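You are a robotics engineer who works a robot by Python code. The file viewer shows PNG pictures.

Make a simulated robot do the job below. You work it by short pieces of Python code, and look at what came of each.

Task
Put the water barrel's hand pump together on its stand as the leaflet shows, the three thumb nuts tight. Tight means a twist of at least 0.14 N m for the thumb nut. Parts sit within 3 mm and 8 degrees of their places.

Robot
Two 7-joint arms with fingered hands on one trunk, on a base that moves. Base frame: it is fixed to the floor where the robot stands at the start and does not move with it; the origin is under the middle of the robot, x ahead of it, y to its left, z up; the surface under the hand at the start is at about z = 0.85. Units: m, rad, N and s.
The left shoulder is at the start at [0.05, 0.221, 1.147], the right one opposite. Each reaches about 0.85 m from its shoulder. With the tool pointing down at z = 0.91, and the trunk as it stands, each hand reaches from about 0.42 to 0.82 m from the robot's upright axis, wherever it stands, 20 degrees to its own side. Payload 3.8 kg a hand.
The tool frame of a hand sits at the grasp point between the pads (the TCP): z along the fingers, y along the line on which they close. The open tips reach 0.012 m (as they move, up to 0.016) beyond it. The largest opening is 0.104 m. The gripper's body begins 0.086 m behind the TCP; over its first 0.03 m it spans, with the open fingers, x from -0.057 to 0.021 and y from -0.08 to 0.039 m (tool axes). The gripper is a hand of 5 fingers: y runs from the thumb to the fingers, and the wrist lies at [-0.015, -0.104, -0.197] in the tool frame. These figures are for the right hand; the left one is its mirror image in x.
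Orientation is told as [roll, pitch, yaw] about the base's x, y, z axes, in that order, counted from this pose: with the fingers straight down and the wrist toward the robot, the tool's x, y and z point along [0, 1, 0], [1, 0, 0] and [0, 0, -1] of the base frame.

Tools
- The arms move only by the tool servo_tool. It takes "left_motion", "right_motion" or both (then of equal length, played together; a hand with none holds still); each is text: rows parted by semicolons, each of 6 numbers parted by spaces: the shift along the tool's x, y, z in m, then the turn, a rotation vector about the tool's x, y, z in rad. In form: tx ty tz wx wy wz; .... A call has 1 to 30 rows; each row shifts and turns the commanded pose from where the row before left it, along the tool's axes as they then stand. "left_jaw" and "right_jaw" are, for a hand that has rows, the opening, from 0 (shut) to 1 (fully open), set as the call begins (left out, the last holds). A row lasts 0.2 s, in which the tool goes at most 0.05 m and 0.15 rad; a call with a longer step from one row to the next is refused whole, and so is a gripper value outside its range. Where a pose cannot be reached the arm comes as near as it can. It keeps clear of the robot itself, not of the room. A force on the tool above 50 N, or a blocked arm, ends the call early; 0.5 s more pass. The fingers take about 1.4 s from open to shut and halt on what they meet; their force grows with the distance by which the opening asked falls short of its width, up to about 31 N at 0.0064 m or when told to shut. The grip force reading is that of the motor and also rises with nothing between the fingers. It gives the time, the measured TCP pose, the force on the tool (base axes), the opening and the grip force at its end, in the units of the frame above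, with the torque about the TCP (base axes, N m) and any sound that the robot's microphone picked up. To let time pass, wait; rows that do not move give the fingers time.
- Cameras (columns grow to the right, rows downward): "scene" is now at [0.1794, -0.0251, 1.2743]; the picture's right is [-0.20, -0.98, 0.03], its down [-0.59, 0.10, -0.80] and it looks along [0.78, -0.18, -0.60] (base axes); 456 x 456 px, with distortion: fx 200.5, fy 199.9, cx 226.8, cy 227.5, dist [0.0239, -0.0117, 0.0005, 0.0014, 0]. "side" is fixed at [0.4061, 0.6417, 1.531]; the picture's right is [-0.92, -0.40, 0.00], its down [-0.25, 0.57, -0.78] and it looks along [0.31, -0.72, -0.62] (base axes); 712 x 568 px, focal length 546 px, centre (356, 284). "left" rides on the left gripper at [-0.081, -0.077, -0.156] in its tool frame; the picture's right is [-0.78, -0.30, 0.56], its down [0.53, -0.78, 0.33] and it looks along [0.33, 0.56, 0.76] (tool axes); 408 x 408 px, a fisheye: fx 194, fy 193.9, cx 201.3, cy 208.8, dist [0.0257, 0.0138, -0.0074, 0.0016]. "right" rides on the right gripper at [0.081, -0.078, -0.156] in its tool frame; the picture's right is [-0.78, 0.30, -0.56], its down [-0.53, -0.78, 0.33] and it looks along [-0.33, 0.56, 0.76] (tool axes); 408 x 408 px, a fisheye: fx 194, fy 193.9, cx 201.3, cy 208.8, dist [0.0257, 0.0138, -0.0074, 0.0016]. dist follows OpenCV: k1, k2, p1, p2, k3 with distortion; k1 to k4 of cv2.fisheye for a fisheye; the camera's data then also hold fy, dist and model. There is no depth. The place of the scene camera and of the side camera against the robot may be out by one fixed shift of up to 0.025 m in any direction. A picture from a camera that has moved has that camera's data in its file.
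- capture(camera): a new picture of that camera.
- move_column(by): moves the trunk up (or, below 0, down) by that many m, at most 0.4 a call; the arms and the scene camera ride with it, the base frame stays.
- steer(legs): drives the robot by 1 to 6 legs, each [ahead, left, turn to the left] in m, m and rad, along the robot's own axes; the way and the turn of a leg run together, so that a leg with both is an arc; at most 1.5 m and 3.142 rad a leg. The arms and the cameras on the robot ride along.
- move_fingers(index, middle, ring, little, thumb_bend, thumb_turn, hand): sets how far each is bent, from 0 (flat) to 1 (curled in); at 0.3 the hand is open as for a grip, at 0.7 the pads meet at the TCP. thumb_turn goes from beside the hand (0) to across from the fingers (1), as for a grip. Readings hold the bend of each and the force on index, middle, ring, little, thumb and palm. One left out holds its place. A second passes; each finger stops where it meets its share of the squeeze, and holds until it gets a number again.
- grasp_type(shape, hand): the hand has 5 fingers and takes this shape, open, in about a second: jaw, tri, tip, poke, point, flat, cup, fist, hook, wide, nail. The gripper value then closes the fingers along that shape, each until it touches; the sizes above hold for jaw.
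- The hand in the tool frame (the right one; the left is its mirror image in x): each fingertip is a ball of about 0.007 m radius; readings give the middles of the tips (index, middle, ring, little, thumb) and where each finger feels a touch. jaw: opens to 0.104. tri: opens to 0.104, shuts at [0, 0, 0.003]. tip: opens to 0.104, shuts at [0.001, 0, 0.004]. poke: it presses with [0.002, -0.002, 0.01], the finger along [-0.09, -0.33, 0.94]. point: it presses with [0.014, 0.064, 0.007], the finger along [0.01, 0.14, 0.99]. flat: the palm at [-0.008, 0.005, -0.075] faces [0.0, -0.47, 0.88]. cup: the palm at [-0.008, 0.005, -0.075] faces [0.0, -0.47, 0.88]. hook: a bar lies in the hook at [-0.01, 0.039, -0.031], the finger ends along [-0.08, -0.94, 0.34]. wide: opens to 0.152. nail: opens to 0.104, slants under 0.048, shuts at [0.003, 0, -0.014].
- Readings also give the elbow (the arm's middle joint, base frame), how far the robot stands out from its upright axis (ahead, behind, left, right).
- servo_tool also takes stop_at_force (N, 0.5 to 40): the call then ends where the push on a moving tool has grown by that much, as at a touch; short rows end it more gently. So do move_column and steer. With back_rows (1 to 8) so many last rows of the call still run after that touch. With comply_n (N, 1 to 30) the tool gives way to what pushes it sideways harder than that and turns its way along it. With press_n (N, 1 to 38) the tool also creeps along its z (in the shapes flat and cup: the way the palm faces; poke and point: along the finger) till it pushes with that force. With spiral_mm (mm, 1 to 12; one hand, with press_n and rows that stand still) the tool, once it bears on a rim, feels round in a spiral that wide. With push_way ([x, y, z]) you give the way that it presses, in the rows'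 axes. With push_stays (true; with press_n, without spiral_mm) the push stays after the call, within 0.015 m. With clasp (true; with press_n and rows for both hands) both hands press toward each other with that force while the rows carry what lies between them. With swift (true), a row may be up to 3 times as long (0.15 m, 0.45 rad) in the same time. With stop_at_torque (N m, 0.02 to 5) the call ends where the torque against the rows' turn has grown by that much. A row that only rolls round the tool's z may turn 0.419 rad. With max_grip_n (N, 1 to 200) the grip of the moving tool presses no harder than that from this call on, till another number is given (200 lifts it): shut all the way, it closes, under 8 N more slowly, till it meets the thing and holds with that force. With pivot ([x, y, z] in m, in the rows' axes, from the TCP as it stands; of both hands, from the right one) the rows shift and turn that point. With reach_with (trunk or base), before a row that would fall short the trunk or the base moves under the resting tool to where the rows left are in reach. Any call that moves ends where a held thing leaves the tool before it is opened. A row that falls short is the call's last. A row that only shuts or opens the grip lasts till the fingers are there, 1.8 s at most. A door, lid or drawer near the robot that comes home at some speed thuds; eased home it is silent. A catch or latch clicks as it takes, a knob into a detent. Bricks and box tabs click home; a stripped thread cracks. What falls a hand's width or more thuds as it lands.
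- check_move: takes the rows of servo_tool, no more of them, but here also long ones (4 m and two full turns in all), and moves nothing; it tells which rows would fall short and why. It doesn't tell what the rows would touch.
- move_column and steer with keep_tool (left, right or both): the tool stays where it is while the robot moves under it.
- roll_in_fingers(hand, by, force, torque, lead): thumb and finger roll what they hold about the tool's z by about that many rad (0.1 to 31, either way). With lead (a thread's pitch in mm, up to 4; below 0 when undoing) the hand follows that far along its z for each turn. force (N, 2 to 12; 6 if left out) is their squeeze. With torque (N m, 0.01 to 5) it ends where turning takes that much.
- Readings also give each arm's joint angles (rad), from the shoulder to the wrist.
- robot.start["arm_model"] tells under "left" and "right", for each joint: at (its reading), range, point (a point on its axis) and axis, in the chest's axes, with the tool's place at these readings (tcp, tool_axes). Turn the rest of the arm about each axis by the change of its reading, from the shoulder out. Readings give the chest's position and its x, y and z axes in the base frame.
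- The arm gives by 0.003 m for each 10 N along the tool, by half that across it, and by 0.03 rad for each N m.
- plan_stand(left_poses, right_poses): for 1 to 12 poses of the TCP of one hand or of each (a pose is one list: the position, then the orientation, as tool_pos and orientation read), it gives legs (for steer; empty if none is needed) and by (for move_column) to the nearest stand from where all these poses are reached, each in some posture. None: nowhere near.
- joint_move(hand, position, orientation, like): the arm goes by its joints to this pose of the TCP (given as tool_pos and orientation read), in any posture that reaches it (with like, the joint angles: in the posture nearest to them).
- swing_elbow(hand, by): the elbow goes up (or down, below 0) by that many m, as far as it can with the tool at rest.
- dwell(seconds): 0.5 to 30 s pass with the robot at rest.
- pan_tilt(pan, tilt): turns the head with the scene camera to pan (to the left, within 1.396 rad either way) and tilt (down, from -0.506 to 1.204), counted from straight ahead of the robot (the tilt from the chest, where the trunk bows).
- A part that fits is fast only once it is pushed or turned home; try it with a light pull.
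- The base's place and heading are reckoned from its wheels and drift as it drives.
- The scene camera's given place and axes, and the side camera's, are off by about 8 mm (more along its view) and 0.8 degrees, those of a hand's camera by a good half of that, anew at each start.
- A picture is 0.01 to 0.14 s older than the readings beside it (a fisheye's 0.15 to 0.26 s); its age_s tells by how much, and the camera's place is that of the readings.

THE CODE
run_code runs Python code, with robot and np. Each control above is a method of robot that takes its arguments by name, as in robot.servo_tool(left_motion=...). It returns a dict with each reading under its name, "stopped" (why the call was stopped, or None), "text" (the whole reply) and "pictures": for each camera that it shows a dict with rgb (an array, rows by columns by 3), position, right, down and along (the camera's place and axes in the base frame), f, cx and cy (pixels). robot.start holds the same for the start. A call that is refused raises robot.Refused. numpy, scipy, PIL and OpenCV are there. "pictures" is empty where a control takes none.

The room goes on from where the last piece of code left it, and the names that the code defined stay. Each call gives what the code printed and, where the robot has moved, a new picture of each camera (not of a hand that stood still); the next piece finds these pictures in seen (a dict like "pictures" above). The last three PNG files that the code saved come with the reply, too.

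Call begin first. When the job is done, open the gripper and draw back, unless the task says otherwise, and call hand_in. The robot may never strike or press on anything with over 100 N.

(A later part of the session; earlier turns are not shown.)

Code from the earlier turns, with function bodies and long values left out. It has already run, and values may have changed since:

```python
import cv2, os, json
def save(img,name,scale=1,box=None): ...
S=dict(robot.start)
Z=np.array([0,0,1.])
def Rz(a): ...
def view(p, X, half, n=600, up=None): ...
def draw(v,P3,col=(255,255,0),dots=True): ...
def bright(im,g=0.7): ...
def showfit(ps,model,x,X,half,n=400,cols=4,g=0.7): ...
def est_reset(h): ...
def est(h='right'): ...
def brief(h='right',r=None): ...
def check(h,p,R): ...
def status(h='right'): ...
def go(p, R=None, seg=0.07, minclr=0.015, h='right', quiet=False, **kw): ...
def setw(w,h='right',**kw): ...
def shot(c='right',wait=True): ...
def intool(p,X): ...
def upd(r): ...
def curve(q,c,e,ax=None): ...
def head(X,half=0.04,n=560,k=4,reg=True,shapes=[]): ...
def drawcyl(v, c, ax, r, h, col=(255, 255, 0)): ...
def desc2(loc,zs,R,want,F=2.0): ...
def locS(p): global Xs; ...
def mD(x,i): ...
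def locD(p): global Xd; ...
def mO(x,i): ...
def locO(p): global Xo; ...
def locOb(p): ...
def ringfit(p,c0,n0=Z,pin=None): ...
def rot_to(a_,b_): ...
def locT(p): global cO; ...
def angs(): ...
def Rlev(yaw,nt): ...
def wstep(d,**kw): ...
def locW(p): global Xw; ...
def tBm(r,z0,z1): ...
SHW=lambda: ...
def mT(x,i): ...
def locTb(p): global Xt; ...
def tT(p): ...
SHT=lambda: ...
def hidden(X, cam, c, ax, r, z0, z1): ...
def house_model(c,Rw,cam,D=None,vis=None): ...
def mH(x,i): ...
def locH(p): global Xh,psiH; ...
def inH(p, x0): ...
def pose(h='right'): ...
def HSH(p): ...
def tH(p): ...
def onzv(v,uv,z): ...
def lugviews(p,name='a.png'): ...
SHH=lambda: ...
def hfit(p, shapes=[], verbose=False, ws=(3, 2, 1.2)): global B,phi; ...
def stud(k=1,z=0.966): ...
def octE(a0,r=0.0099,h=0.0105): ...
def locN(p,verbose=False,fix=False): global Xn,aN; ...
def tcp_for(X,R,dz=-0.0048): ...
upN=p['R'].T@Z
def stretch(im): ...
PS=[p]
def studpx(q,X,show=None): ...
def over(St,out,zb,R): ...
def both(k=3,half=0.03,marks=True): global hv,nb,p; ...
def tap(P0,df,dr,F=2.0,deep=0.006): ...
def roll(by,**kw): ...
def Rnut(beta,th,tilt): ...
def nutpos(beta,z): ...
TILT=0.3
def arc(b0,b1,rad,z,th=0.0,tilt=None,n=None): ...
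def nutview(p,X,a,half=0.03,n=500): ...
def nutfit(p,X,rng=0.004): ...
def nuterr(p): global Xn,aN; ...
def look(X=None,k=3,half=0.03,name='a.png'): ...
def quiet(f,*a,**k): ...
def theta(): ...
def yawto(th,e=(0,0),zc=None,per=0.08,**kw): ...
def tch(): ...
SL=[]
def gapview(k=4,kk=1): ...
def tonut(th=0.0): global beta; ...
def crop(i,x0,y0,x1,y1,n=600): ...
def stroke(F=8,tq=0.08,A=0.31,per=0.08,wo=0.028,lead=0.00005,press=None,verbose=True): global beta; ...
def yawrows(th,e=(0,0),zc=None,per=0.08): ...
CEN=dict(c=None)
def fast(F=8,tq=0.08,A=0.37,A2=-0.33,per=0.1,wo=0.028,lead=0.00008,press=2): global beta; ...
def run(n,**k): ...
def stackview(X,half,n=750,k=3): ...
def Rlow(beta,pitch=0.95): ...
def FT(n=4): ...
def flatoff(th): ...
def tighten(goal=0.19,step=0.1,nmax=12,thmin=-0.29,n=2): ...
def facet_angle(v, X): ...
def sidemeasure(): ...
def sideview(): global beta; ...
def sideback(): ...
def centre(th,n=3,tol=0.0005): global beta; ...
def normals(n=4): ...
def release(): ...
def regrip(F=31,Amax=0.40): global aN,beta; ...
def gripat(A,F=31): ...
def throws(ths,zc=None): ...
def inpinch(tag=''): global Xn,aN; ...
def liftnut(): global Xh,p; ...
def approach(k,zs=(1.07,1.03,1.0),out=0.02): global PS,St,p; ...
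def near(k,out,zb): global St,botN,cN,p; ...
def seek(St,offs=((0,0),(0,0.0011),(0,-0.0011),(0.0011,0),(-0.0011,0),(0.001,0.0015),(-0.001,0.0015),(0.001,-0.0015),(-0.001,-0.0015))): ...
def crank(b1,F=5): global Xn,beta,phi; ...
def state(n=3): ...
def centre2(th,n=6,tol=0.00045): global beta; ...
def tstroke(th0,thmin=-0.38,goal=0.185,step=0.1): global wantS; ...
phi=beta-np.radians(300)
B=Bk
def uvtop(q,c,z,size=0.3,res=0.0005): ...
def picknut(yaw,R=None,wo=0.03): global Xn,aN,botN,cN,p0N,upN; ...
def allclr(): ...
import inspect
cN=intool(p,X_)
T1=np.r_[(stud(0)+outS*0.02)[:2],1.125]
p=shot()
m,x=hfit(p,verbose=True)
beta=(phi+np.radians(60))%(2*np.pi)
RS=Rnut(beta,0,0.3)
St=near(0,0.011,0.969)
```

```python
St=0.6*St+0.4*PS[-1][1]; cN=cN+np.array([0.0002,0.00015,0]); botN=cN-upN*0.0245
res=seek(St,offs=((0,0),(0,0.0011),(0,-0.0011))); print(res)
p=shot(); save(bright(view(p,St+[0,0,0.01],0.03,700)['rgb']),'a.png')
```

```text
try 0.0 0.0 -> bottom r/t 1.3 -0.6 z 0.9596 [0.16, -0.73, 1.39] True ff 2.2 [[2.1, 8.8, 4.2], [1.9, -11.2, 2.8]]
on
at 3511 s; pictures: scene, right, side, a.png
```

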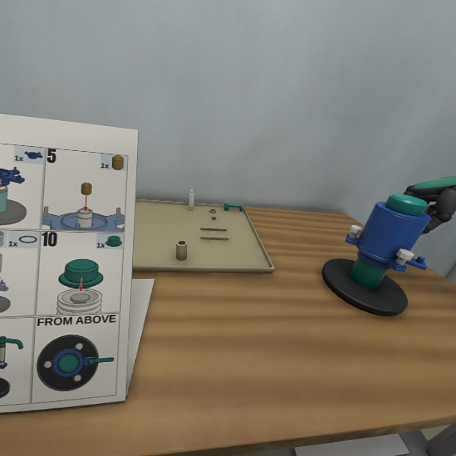

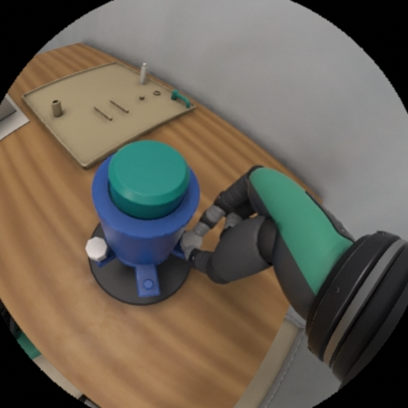

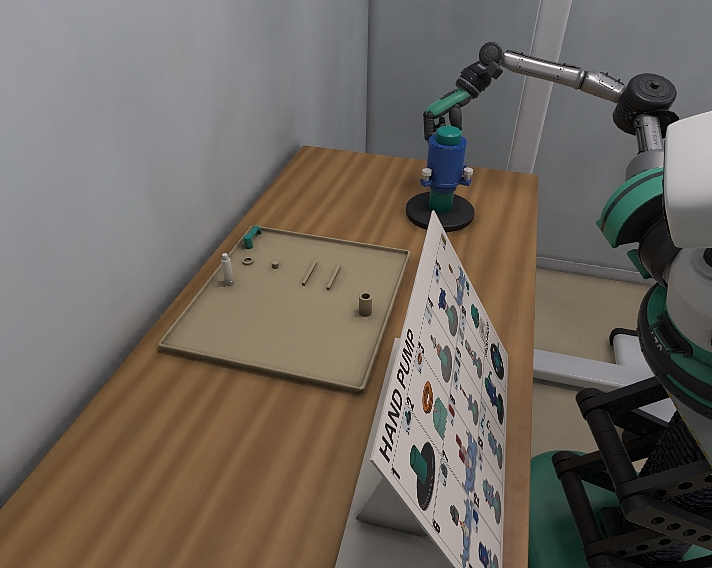

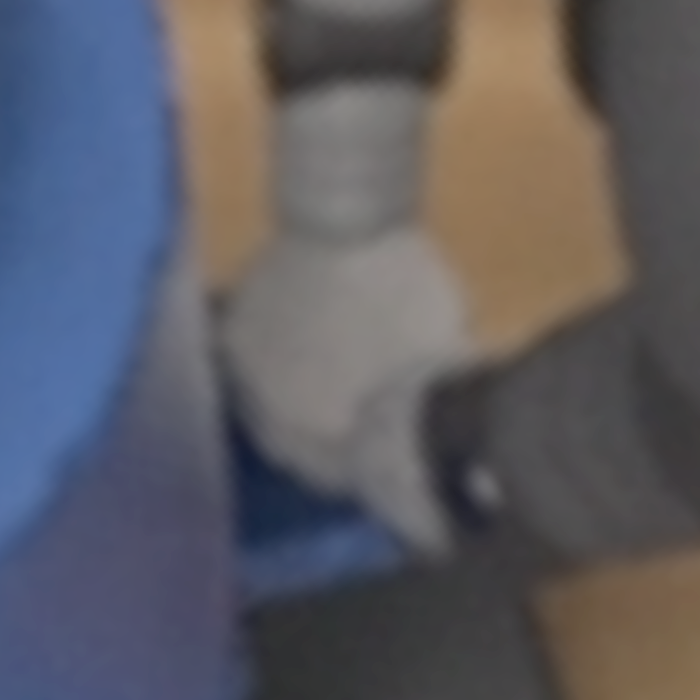

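```python
Xh=p['tcp']+p['R']@cN
X_,a_,s_=nutfit(p,Xh,0.004); print(np.round((intool(p,X_)-cN)*1e3,1),s_)
w=view(p,Xh-[0,0,0.005],0.025,750); w['rgb']=bright(w['rgb'],0.6); w0=w['rgb'].copy()
for e in octE(a_,h=0): draw(w,curve(w,Xh,e,Z)[0],(255,0,0))
drawcyl(w,St,Z,0.0025,0.0105)
g=cv2.cvtColor(w0,cv2.COLOR_RGB2GRAY); g=np.clip((g.astype(float)-100)*3,0,255).astype(np.uint8)
save(np.hstack([w['rgb'],cv2.cvtColor(g,cv2.COLOR_GRAY2RGB)]),'a.png'); brief(); print(S['right_fingertips'],tch())
```

```text
[ 1.7 -0.2  0.5] 4.101272949621086
right t=3511 pos [ 0.6863 -0.4992  0.9823] ori [0.301 0.003 0.466] F [0.9, -0.7, 1.2] T [0.0, 0.01, -0.01] w 0.0148 grip 3.1 ff [2.2, 0.0, 0.1, 0.0, 2.2, 0.0]
[[0.001, 0.0121, 0.0033], [-0.0079, -0.0038, -0.0532], [-0.025, -0.0059, -0.0609], [-0.0363, -0.0065, -0.0668], [0.001, -0.0133, 0.0017]] [[2.3, 7.9, 4.0], [2.2, -11.1, 2.9]]
at 3511 s; pictures: a.png
```

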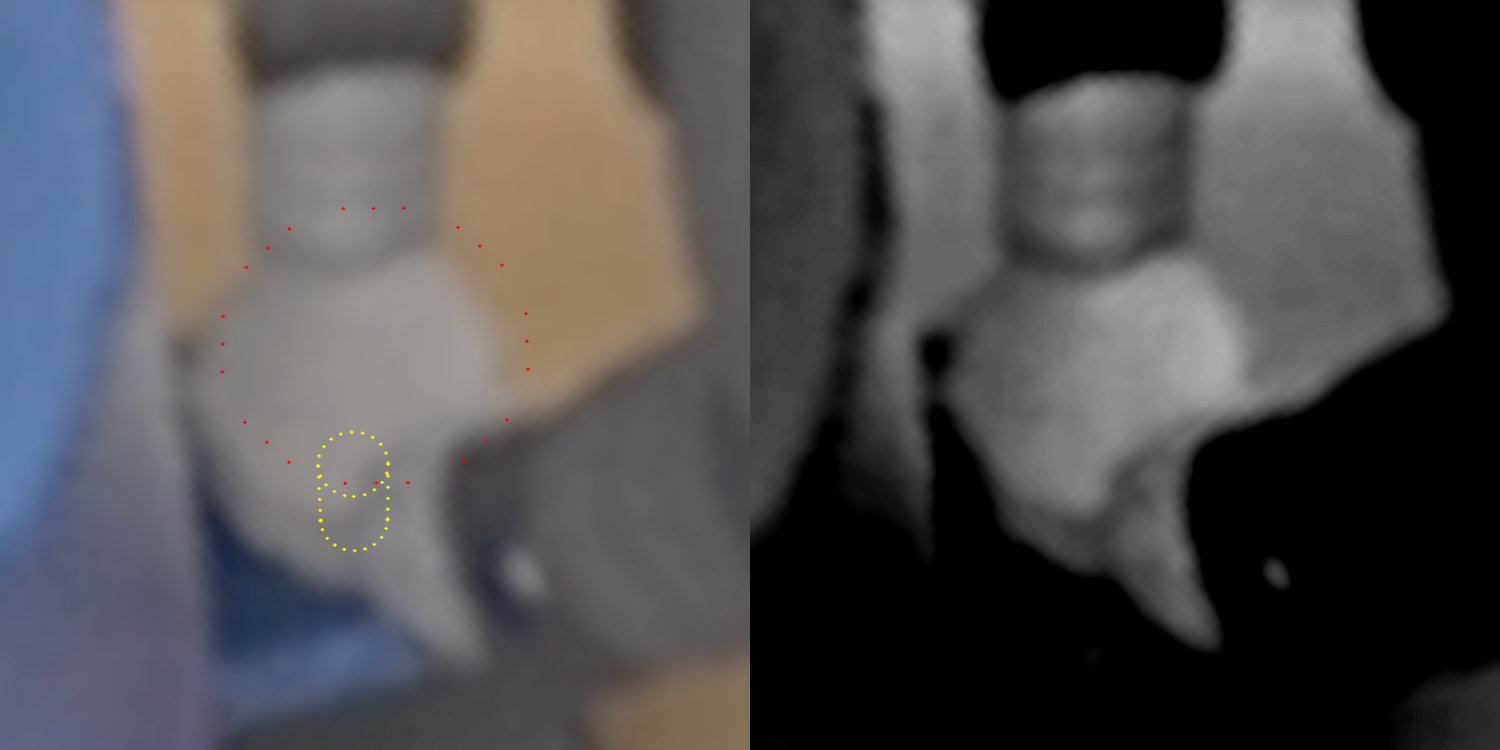

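```python
for i in range(3):
    upd(robot.dwell(seconds=0.5)); print(S['right_tool_pos'],S['right_mean force'],S['right_width'],[S['right_fingertips'][k] for k in(0,4)],tch(),S['right_finger forces'],S['right_bend'])
p=shot(); Xh=p['tcp']+p['R']@cN
w=view(p,Xh-[0,0,0.005],0.03,600); w['rgb']=bright(w['rgb'],0.6)
for k in(0,4):
    c=p['tcp']+p['R']@np.array(S['right_fingertips'][k]); draw(w,[c+0.007*(np.cos(t)*w['right']+np.sin(t)*w['down']) for t in np.linspace(0,6.28,24)],(0,255,0))
Xs=np.r_[St[:2],0.9812]
for e in octE(a_,h=0): draw(w,curve(w,Xs,e,Z)[0],(255,0,0))
hv=head(Xs,0.06,600,k=3,reg=False); sd=shot('side',False)
save(np.hstack([w['rgb'],bright(hv['rgb']),bright(view(sd,Xs,0.08,600)['rgb'])]),'a.png')
```

```text
[0.6861, -0.4992, 0.9823] [0.18, -0.85, 1.02] 0.0148 [[0.001, 0.0121, 0.0033], [0.001, -0.0133, 0.0017]] [[1.2, 8.2, 3.6], [1.7, -10.7, 3.0]] [2.2, 0.1, 0.0, 0.0, 2.2, 0.0] [0.67, 0.97, 0.99, 1.0, 0.64, 1.0]
[0.6861, -0.4992, 0.9823] [0.3, -0.45, 1.08] 0.0148 [[0.001, 0.0121, 0.0033], [0.001, -0.0133, 0.0017]] [[2.1, 8.0, 4.3], [2.6, -11.6, 3.6]] [2.2, 0.2, 0.1, 0.0, 2.1, 0.0] [0.67, 0.97, 0.99, 1.0, 0.64, 1.0]
[0.6861, -0.4992, 0.9823] [0.61, -1.1, 1.64] 0.0148 [[0.001, 0.0121, 0.0033], [0.001, -0.0133, 0.0017]] [[2.8, 8.4, 4.2], [2.4, -10.2, 2.2]] [2.2, 0.0, 0.1, 0.1, 2.3, 0.0] [0.67, 0.97, 0.99, 1.0, 0.64, 1.0]
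at 3518 s; pictures: scene, side, a.png
```

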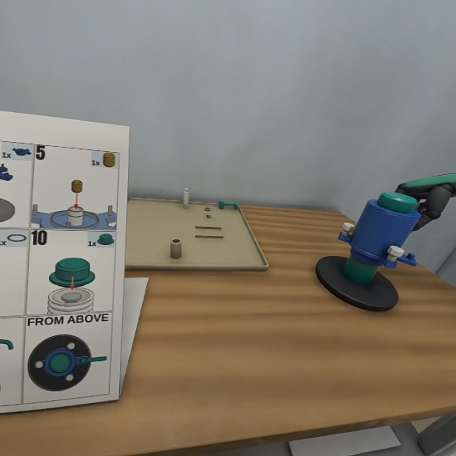

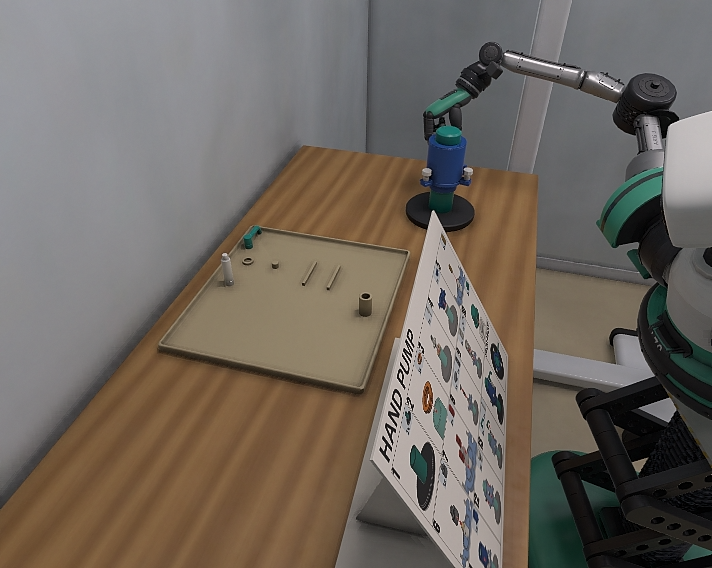

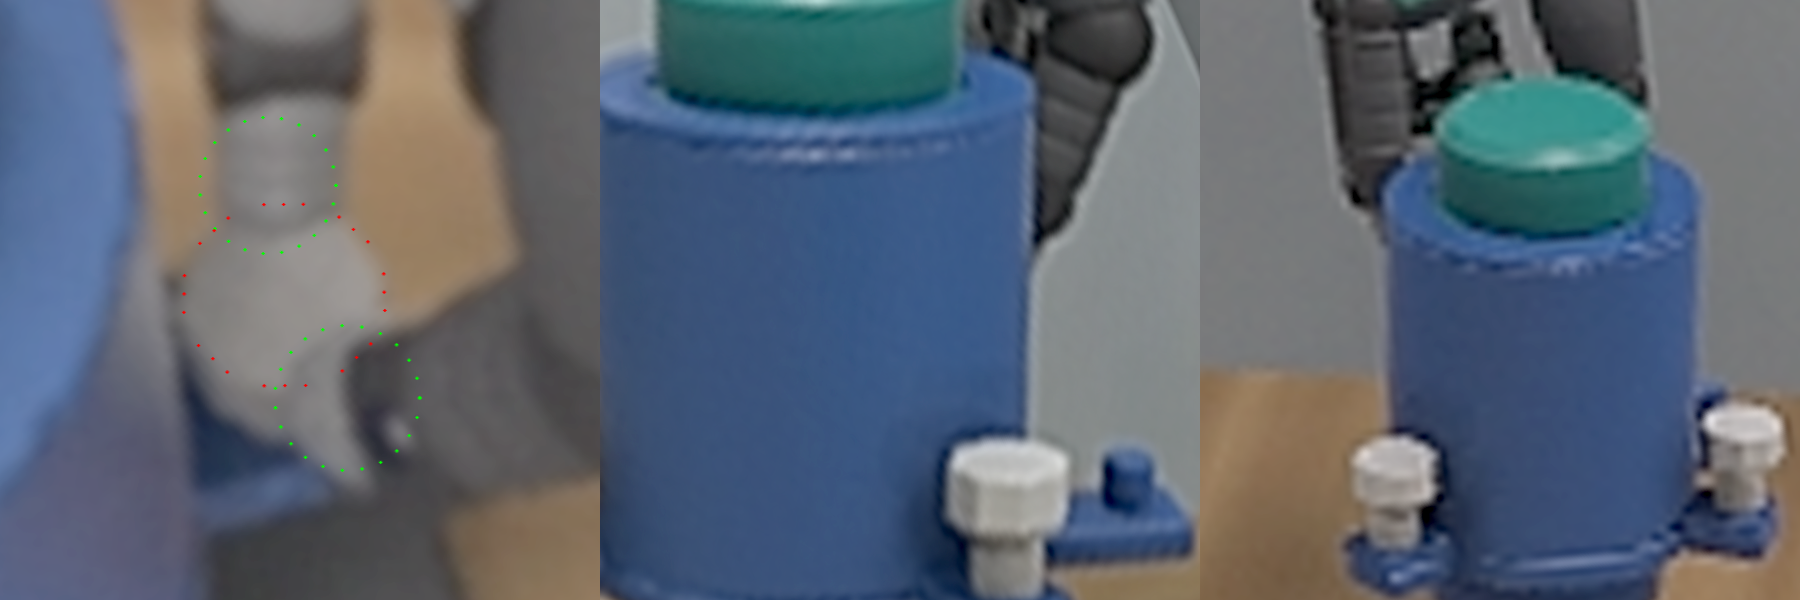

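```python
quiet(setw,0.021,max_grip_n=3); print(S['right_width'],tch(),S['right_finger forces'],S['right_force'])
quiet(setw,0.029,max_grip_n=3); print(S['right_width'],tch(),S['right_finger forces'],S['right_force'])
p=shot(); Xn=np.r_[St[:2],0.9812]; X_,a_,s_=nutfit(p,Xn,0.004); print(X_,a_,s_)
save(nutview(p,X_,a_,0.03,700),'a.png')
```

```text
0.0231 None [0.0, 0.1, 0.1, 0.0, 0.0, 0.0] [0.2, -0.2, -0.2]
0.0305 None [0.1, 0.1, 0.0, 0.0, 0.0, 0.0] [-0.3, 0.7, 0.2]
[ 0.683  -0.496   0.9812] 0.016712624098275564 5.987877419750016
at 3521 s; pictures: scene, right, side, a.png
```

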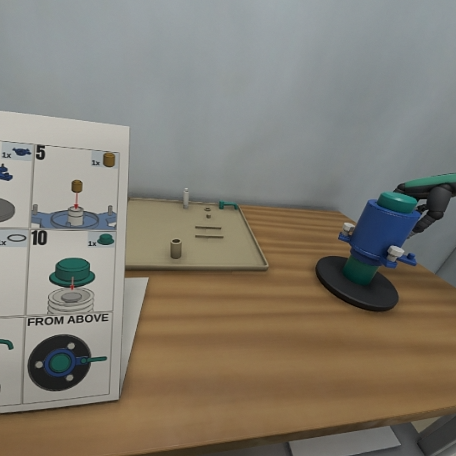

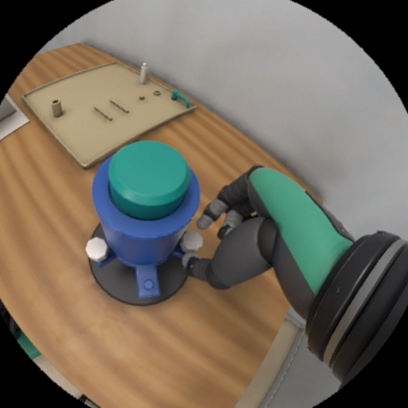

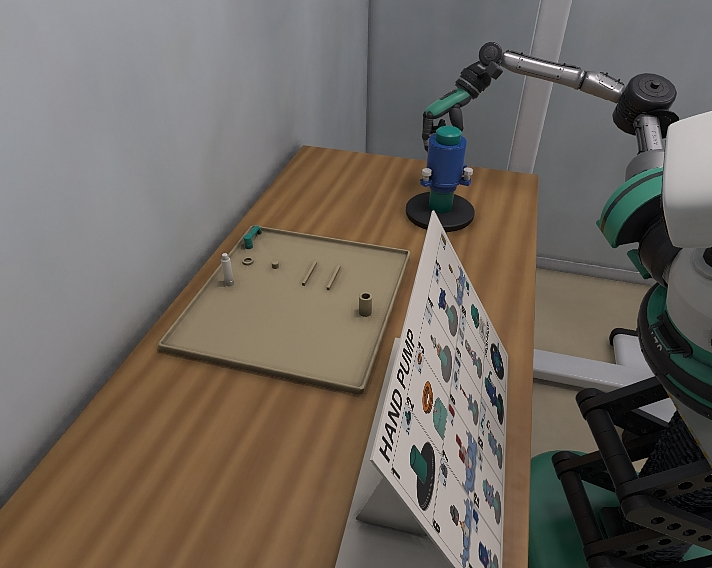

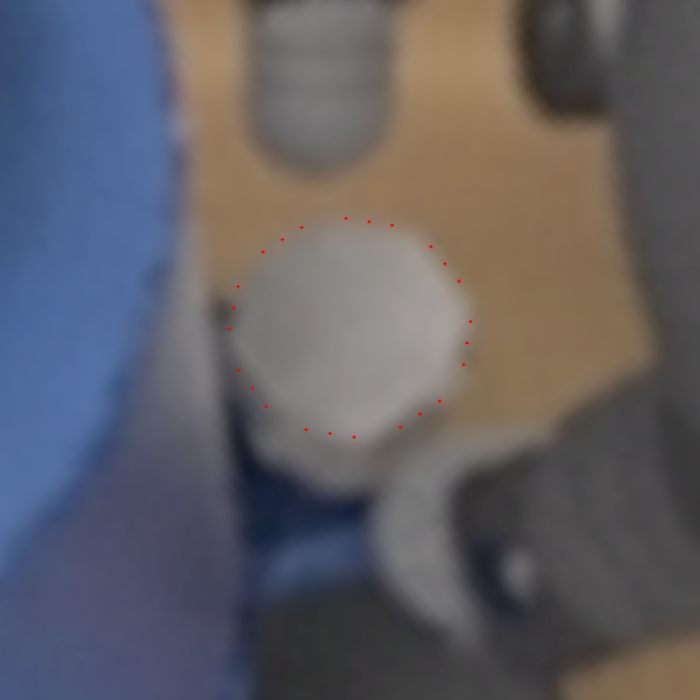

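```python
Xn,aN=X_,a_; wantS=np.array([0.0006,-0.0008,0.0037]); beta=np.arctan2(*(Xn-B)[1::-1])%(2*np.pi); print(np.degrees(beta),theta())
crank(np.radians(245)); status(); look()
```

```text
296.9213061533898 -0.003910009648653734
  centre [-3.1  1. ]
  centre [-1.1 -0.2]
279 [1.0, -1.2, 0.3] 4.3 ('core', 16, 0.059)
262 [-0.1, -1.0, 0.5] 4.5 ('core', 16, 0.057)
245 [-0.1, -0.2, 0.6] 4.2 ('core', 16, 0.058)
right q [1.203, 2.457, -0.822, 2.096, 1.871, -0.871, 0.904] elbow uv [ 0.1   -0.601] z 1.162 clr ('core', 16, 0.058) chest z 1.0239
at 3538 s; pictures: scene, right, side, a.png
```

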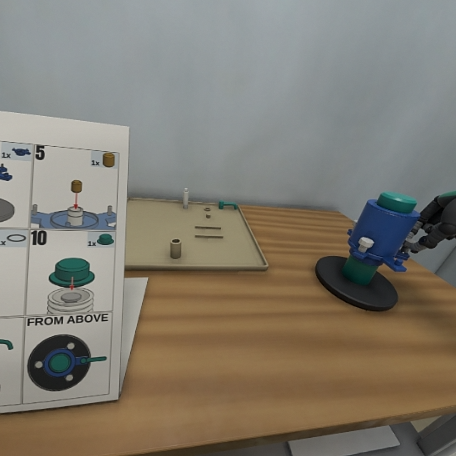

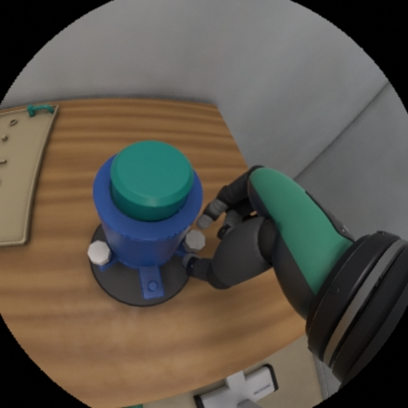

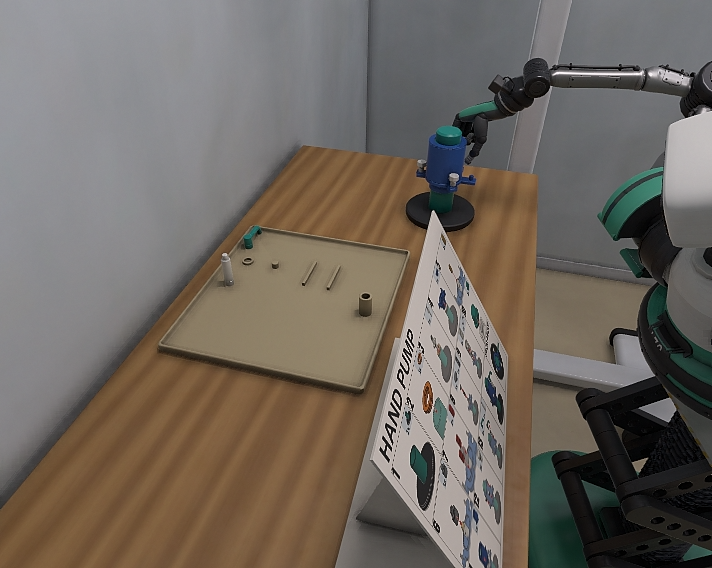

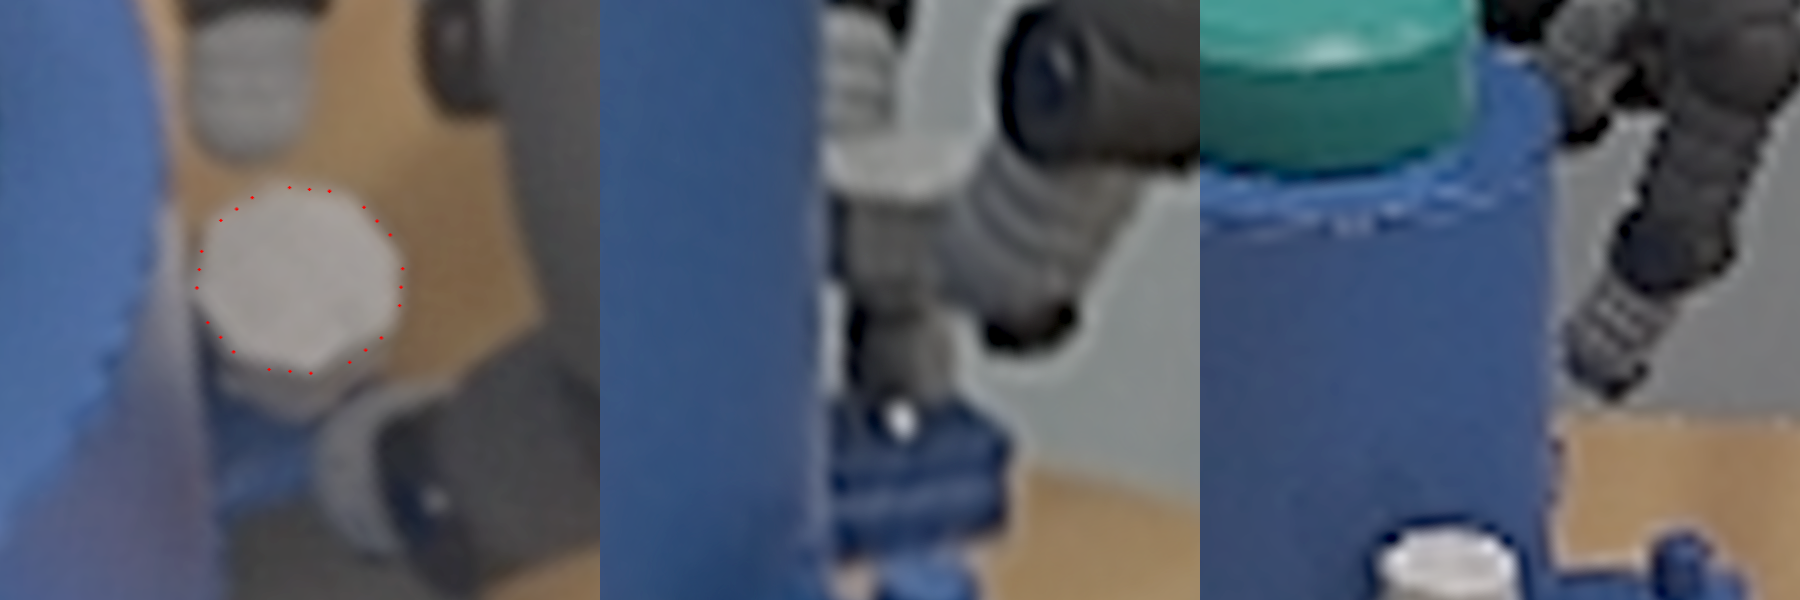

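```python
wantS=np.array([0.0012,-0.001,0.0037]); p=shot(); print(nuterr(p),Xn)
for th in (0.38,-0.33):
    R_=Rnut(beta,th,TILT); print(th,check('right',Xn+[0,0,-0.0048]-R_@wantS,R_))
CEN['c']=None; n0=len(SL)
run(6,press=2.5,lead=0.00007,A=0.38,A2=-0.30); status()
```

```text
(array([ 0.0001, -0.0007]), np.float64(6.6159898449695)) [ 0.6393 -0.497   0.9812]
0.38 every row is in reach
-0.33 every row is in reach
b 245 er 0.3 et 0.8 s 7.0 a 0.64 off 0.1 th 0.38>-0.30 z 0.9774 F [-1.1, -0.8, 1.1] Tz 0.02 ff 8.0 8.7 t 3 3 20  
b 245 er 0.3 et -1.8 s 7.2 a 0.76 off 0.0 th 0.38>-0.30 z 0.9768 F [-1.1, -0.6, 1.8] Tz 0.04 ff 6.8 8.0 t 9 2 29  
b 245 er 0.9 et 1.8 s 7.2 a 0.09 off 0.1 th 0.39>-0.30 z 0.9762 F [-1.5, -0.6, 2.7] Tz 0.03 ff 8.4 8.4 t 9 2 27  
b 245 er 1.2 et -1.7 s 7.2 a 0.29 off 0.1 th 0.38>-0.30 z 0.9787 F [-0.6, 0.0, 2.1] Tz 0.05 ff 7.3 7.9 t 6 2 22  
b 245 er 0.4 et -0.4 s 7.2 a 0.54 off 0.1 th 0.39>-0.30 z 0.9776 F [-0.8, 0.1, 2.3] Tz 0.05 ff 7.3 7.6 t 11 2 19  
b 249 er 1.6 et 2.2 s 6.8 a 0.67 off 0.1 th 0.38>-0.30 z 0.9787 F [-1.5, -0.2, 1.7] Tz 0.05 ff 6.9 7.5 t 7 2 19  
None turned 4.1 Xn [ 0.6426 -0.4984  0.9808] 07:39
right q [1.297, 2.356, -0.794, 2.15, 1.602, -1.084, 1.288] elbow uv [ 0.11  -0.621] z 1.134 clr ('core', 16, 0.05) chest z 1.0222
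at 3580 s; pictures: scene, right, side
```

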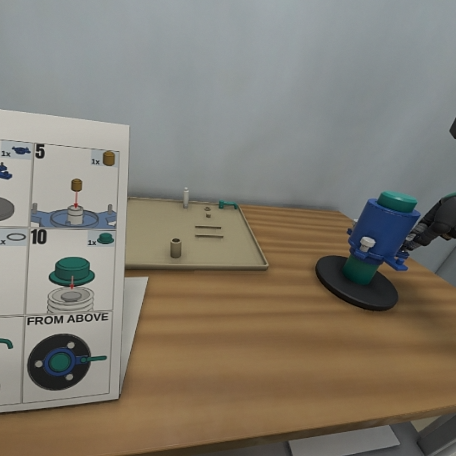

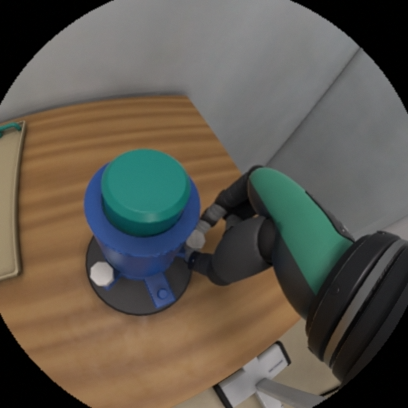

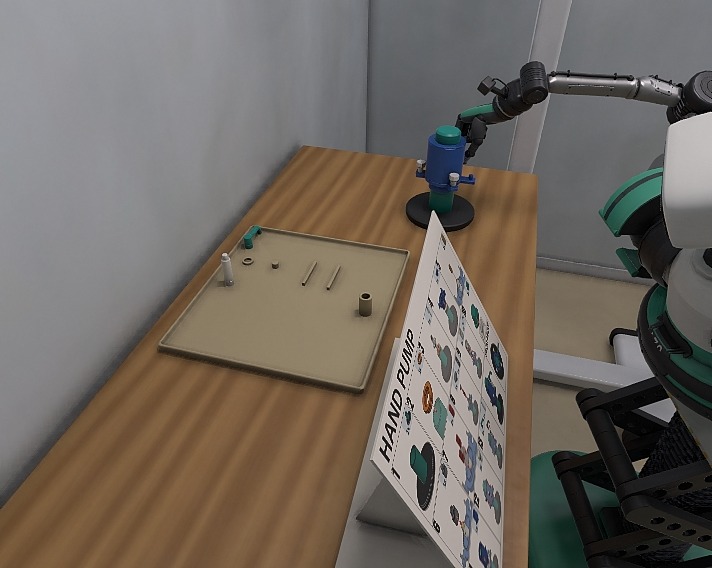

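```python
run(14,press=2.5,lead=0.00006,A=0.38,A2=-0.30); status()
```

```text
b 247 er 1.7 et 2.3 s 6.6 a 0.70 off 0.1 th 0.38>-0.30 z 0.9776 F [-1.8, 0.3, 1.7] Tz 0.01 ff 7.7 7.8 t 9 2 19  
b 247 er 1.0 et 1.7 s 7.0 a 0.09 off 0.1 th 0.38>-0.30 z 0.9749 F [0.7, 0.1, 3.7] Tz 0.03 ff 7.7 7.9 t 6 2 20  
b 247 er -0.6 et 2.1 s 7.2 a 0.35 off 0.1 th 0.37>-0.30 z 0.9774 F [-1.4, -0.4, 2.5] Tz 0.02 ff 7.8 8.4 t 7 2 18  
b 247 er 2.0 et -0.7 s 7.1 a 0.41 off 0.1 th 0.38>-0.30 z 0.9775 F [-1.2, -0.9, 1.4] Tz 0.05 ff 7.2 7.7 t 6 2 19  
b 247 er -0.6 et 0.5 s 7.1 a 0.52 off 0.1 th 0.38>-0.30 z 0.9766 F [-1.3, -0.1, 3.3] Tz 0.03 ff 6.9 7.5 t 8 2 18  
b 249 er 1.6 et 1.9 s 6.6 a 0.73 off 0.1 th 0.38>-0.30 z 0.9766 F [-0.9, -1.1, 2.7] Tz -0.01 ff 7.3 8.2 t 5 3 21  
b 249 er -0.8 et -0.9 s 7.1 a 0.15 off 0.1 th 0.38>-0.30 z 0.9769 F [-1.0, -2.7, 2.6] Tz 0.01 ff 7.9 8.3 t 7 2 21  
b 249 er -0.6 et 1.9 s 7.1 a 0.29 off 0.1 th 0.38>-0.30 z 0.9762 F [-0.7, -0.8, 3.0] Tz 0.01 ff 7.2 7.8 t 7 2 17  
b 249 er 1.4 et -1.2 s 7.2 a 0.40 off 0.1 th 0.38>-0.30 z 0.9766 F [-2.7, -1.6, 2.2] Tz 0.03 ff 8.0 8.8 t 6 2 15  
b 249 er 0.3 et -1.2 s 6.9 a 0.61 off 0.1 th 0.38>-0.30 z 0.9767 F [-2.7, -1.9, 2.8] Tz 0.07 ff 8.1 9.1 t 6 2 15  
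b 249 er 0.9 et 0.9 s 6.9 a 0.74 off 0.1 th 0.38>-0.30 z 0.9758 F [-1.0, -1.7, 2.0] Tz 0.04 ff 7.9 8.1 t 6 2 16  
b 249 er -0.3 et -1.8 s 7.0 a 0.09 off 0.1 th 0.39>-0.30 z 0.9758 F [-1.7, -1.1, 2.6] Tz 0.06 ff 8.0 9.4 t 6 2 15  
b 249 er 1.5 et 1.0 s 6.8 a 0.27 off 0.1 th 0.38>-0.30 z 0.9757 F [0.6, -1.2, 2.9] Tz 0.04 ff 7.7 7.9 t 7 2 17  
b 249 er 0.7 et -0.7 s 7.0 a 0.33 off 0.1 th 0.38>-0.30 z 0.9765 F [-1.7, -1.4, 2.8] Tz 0.01 ff 7.8 8.4 t 6 3 19  
None turned 13.6 Xn [ 0.6416 -0.4976  0.9799] 07:46
right q [1.258, 2.375, -0.782, 2.149, 1.62, -1.054, 1.292] elbow uv [ 0.11  -0.616] z 1.144 clr ('core', 16, 0.05) chest z 1.0235
at 3678 s; pictures: scene, side
```

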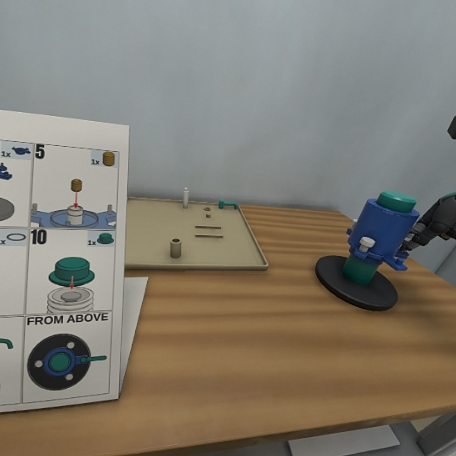

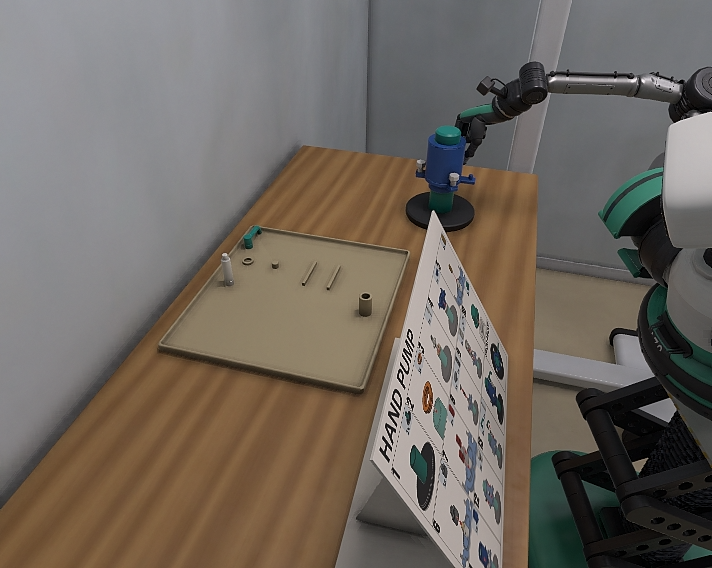

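```python
run(15,press=2.5,lead=0.00003,A=0.38,A2=-0.30); status()
hv=head(Xn-[0,0,0.016],0.025,700,k=3,reg=False); save(bright(hv['rgb']),'a.png')
```

```text
b 249 er 0.8 et -1.2 s 7.1 a 0.58 off 0.1 th 0.38>-0.30 z 0.9771 F [-1.7, -0.8, 3.1] Tz 0.01 ff 7.9 9.1 t 8 3 22  
b 249 er 0.9 et 1.0 s 7.0 a 0.01 off 0.1 th 0.38>-0.30 z 0.9767 F [-2.2, -1.2, 3.0] Tz 0.03 ff 8.0 8.5 t 9 2 23  
b 249 er 0.6 et -1.0 s 7.2 a 0.13 off 0.1 th 0.38>-0.30 z 0.9748 F [-1.1, -1.7, 1.8] Tz 0.07 ff 6.8 8.1 t 11 3 29  
b 249 er 1.2 et -0.8 s 6.9 a 0.23 off 0.1 th 0.38>-0.31 z 0.9776 F [-1.9, -1.4, 2.2] Tz 0.0 ff 7.3 8.5 t 14 3 29  
b 249 er 1.5 et 0.1 s 6.9 a 0.31 off 0.0 th 0.39>-0.31 z 0.9759 F [-1.3, -0.9, 1.8] Tz 0.02 ff 7.4 8.1 t 18 3 28  
b 249 er 0.8 et -1.3 s 7.2 a 0.44 off 0.1 th 0.38>-0.30 z 0.9767 F [-1.1, -2.5, 3.4] Tz 0.0 ff 7.7 8.0 t 11 3 33  
b 249 er 0.1 et -1.3 s 7.0 a 0.68 off 0.1 th 0.39>-0.31 z 0.9764 F [-2.4, -0.8, 2.6] Tz 0.04 ff 7.4 8.6 t 11 3 30  
b 249 er -0.1 et 1.2 s 6.9 a 0.04 off 0.1 th 0.39>-0.31 z 0.9756 F [-1.8, -1.1, 2.8] Tz 0.01 ff 7.8 8.1 t 10 2 25  
b 249 er -0.9 et -0.3 s 7.0 a 0.27 off 0.1 th 0.39>-0.30 z 0.9746 F [-1.7, -0.6, 2.1] Tz 0.0 ff 7.2 8.4 t 11 3 27  
b 249 er 1.2 et 0.0 s 6.8 a 0.37 off 0.1 th 0.38>-0.30 z 0.9764 F [-1.2, -1.9, 3.3] Tz 0.0 ff 7.9 8.0 t 7 2 22  
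b 249 er 0.2 et -0.7 s 7.0 a 0.62 off 0.1 th 0.38>-0.30 z 0.9753 F [-0.8, -1.9, 3.3] Tz 0.04 ff 7.1 8.0 t 8 2 24  
b 249 er 0.8 et 0.6 s 6.6 a 0.73 off 0.1 th 0.39>-0.30 z 0.9758 F [-0.8, 0.7, 2.5] Tz -0.01 ff 7.2 8.0 t 8 2 23  
b 249 er 0.4 et 1.0 s 7.0 a 0.06 off 0.1 th 0.38>-0.30 z 0.9755 F [-1.9, -0.8, 2.7] Tz 0.02 ff 7.2 8.4 t 6 2 26  
b 249 er 1.1 et -2.0 s 7.1 a 0.25 off 0.1 th 0.38>-0.30 z 0.9762 F [-1.4, -1.6, 3.2] Tz 0.04 ff 7.8 8.2 t 12 2 27  
b 249 er 0.1 et -0.9 s 7.0 a 0.35 off 0.1 th 0.39>-0.30 z 0.9750 F [-3.0, -1.7, 2.1] Tz 0.02 ff 7.9 8.7 t 9 2 24  
None turned 23.9 Xn [ 0.6421 -0.4976  0.9795] 07:56
right q [1.265, 2.367, -0.792, 2.15, 1.609, -1.054, 1.293] elbow uv [ 0.11  -0.617] z 1.142 clr ('core', 16, 0.049) chest z 1.0249
at 3787 s; pictures: scene, side, a.png
```

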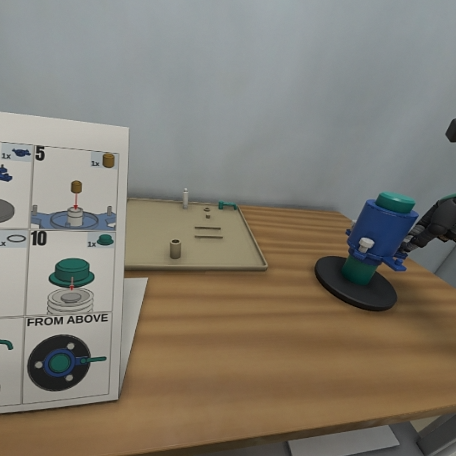

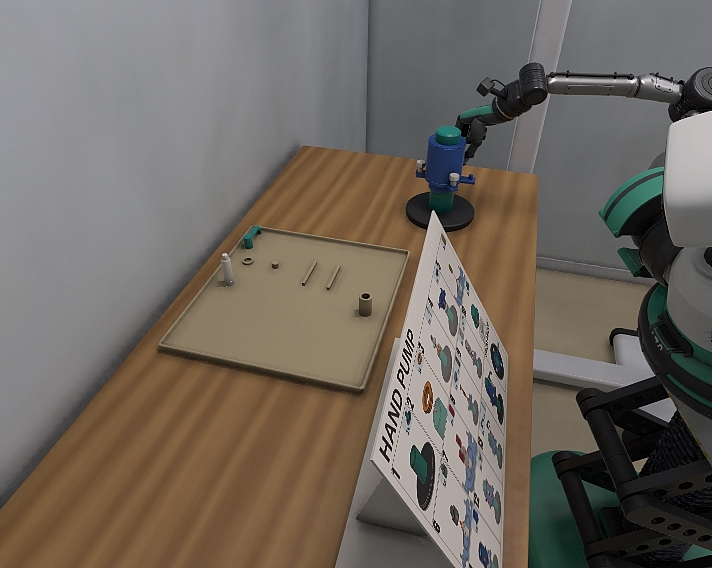

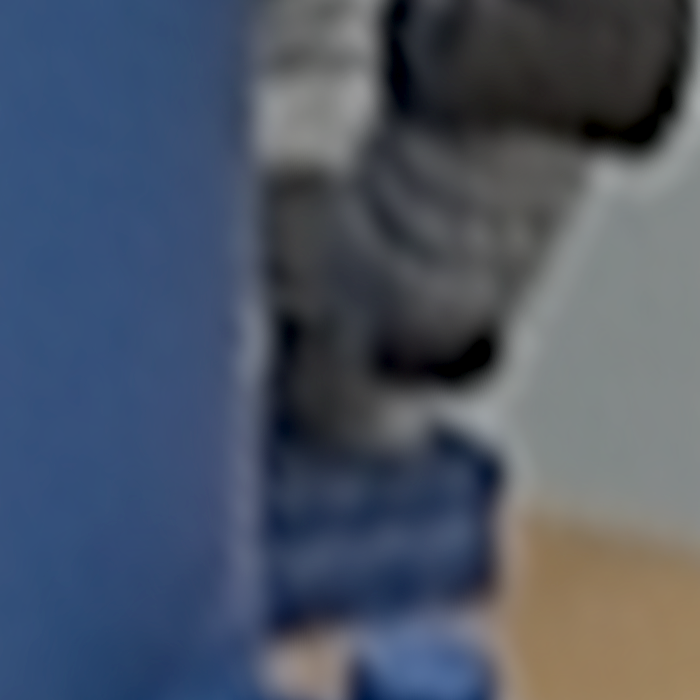

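```python
run(14,press=2.5,lead=0.00002,A=0.38,A2=-0.30,tq=0.08); status()
```

```text
b 249 er -0.2 et -0.3 s 6.7 a 0.46 off 0.0 th 0.38>-0.31 z 0.9755 F [-1.2, -0.7, 3.0] Tz 0.01 ff 7.4 8.1 t 10 2 27  
b 249 er 3.2 et 1.6 s 6.5 a 0.69 off 0.1 th 0.38>-0.31 z 0.9766 F [-1.7, -0.5, 2.6] Tz 0.04 ff 5.4 7.7 t 8 2 21  
b 251 er 3.0 et 0.2 s 6.9 a 0.23 off 0.1 th 0.38>-0.30 z 0.9755 F [-0.7, -1.2, 2.4] Tz 0.03 ff 7.1 7.3 t 7 2 19  
b 252 er 2.6 et -1.6 s 7.1 a 0.36 off 0.1 th 0.38>-0.30 z 0.9771 F [-1.5, -1.4, 3.9] Tz 0.02 ff 8.0 8.6 t 8 2 23  
b 252 er -1.4 et -0.5 s 7.1 a 0.41 off 0.1 th 0.38>-0.30 z 0.9745 F [-1.1, -1.5, 3.1] Tz -0.02 ff 8.6 9.4 t 9 2 29  
b 252 er -0.8 et 0.2 s 6.7 a 0.70 off 0.1 th 0.38>-0.30 z 0.9760 F [-1.8, -1.0, 3.2] Tz 0.06 ff 7.0 8.6 t 10 2 29  
b 252 er 0.8 et 0.2 s 6.9 a 0.04 off 0.1 th 0.38>-0.30 z 0.9749 F [-1.1, -0.4, 1.9] Tz 0.08 ff 7.2 8.6 t 7 2 15  stopped in row 10 (right hand): the torque grew by the amount asked; the commanded pose is now the measured one
b 252 er -0.2 et -2.0 s 6.8 a 0.41 off 0.1 th 0.38>-0.07 z 0.9758 F [-2.2, -2.3, 1.5] Tz 0.06 ff 4.9 8.7 t 5 2 18  stopped in row 9 (right hand): the torque grew by the amount asked; the commanded pose is now the measured one
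stop turned 29.2 Xn [ 0.6436 -0.4986  0.9794] 08:01
right q [1.361, 2.334, -0.878, 2.058, 1.773, -0.988, 0.862] elbow uv [ 0.108 -0.627] z 1.121 clr ('core', 16, 0.057) chest z 1.0241
at 3845 s; pictures: scene, right, side
```

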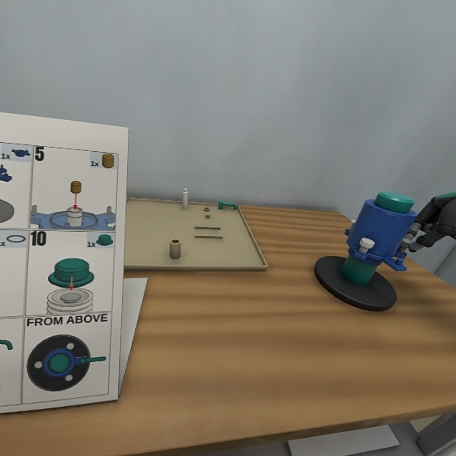

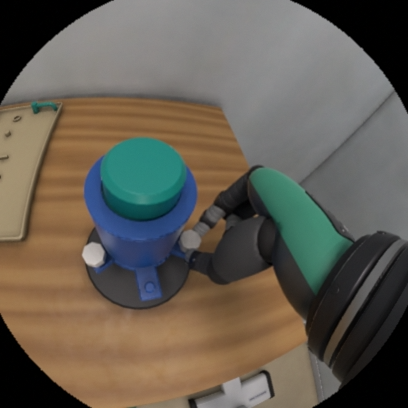

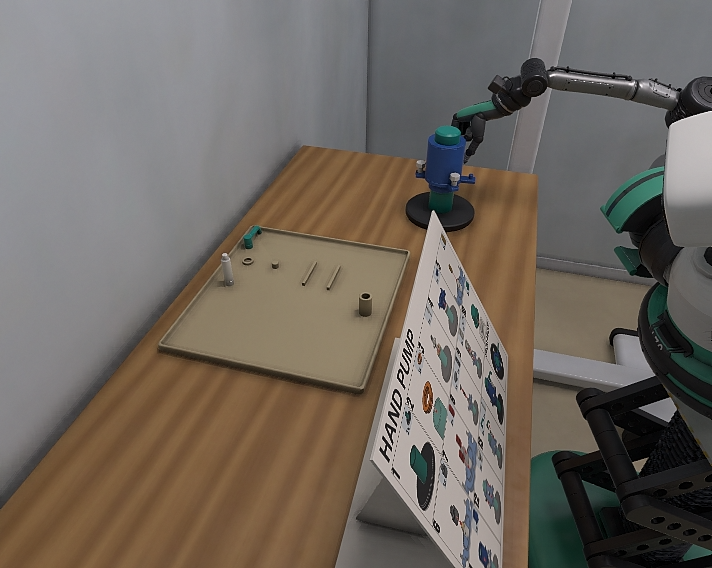

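```python
quiet(yawto,theta()+0.12,per=0.06); quiet(setw,0.029,max_grip_n=8); Xn[2]=0.9792
wantS=np.array([0.0006,-0.0008,0.0037]); quiet(yawto,0.0,zc=Xn[2]-0.0048)
AB=sideview(); print(AB,np.degrees(beta)); status()
```

```text
elev 48.53099331478822
beta 250.2 top-fit a-beta 0.75 facets a-beta 0.00
0.0010371640544870608 250.15071786277144
right q [1.417, 2.436, -1.164, 2.049, 1.669, -0.881, 0.597] elbow uv [ 0.079 -0.617] z 1.115 clr ('core', 17, 0.047) chest z 1.0242
at 3856 s; pictures: scene, right, side, a.png
```

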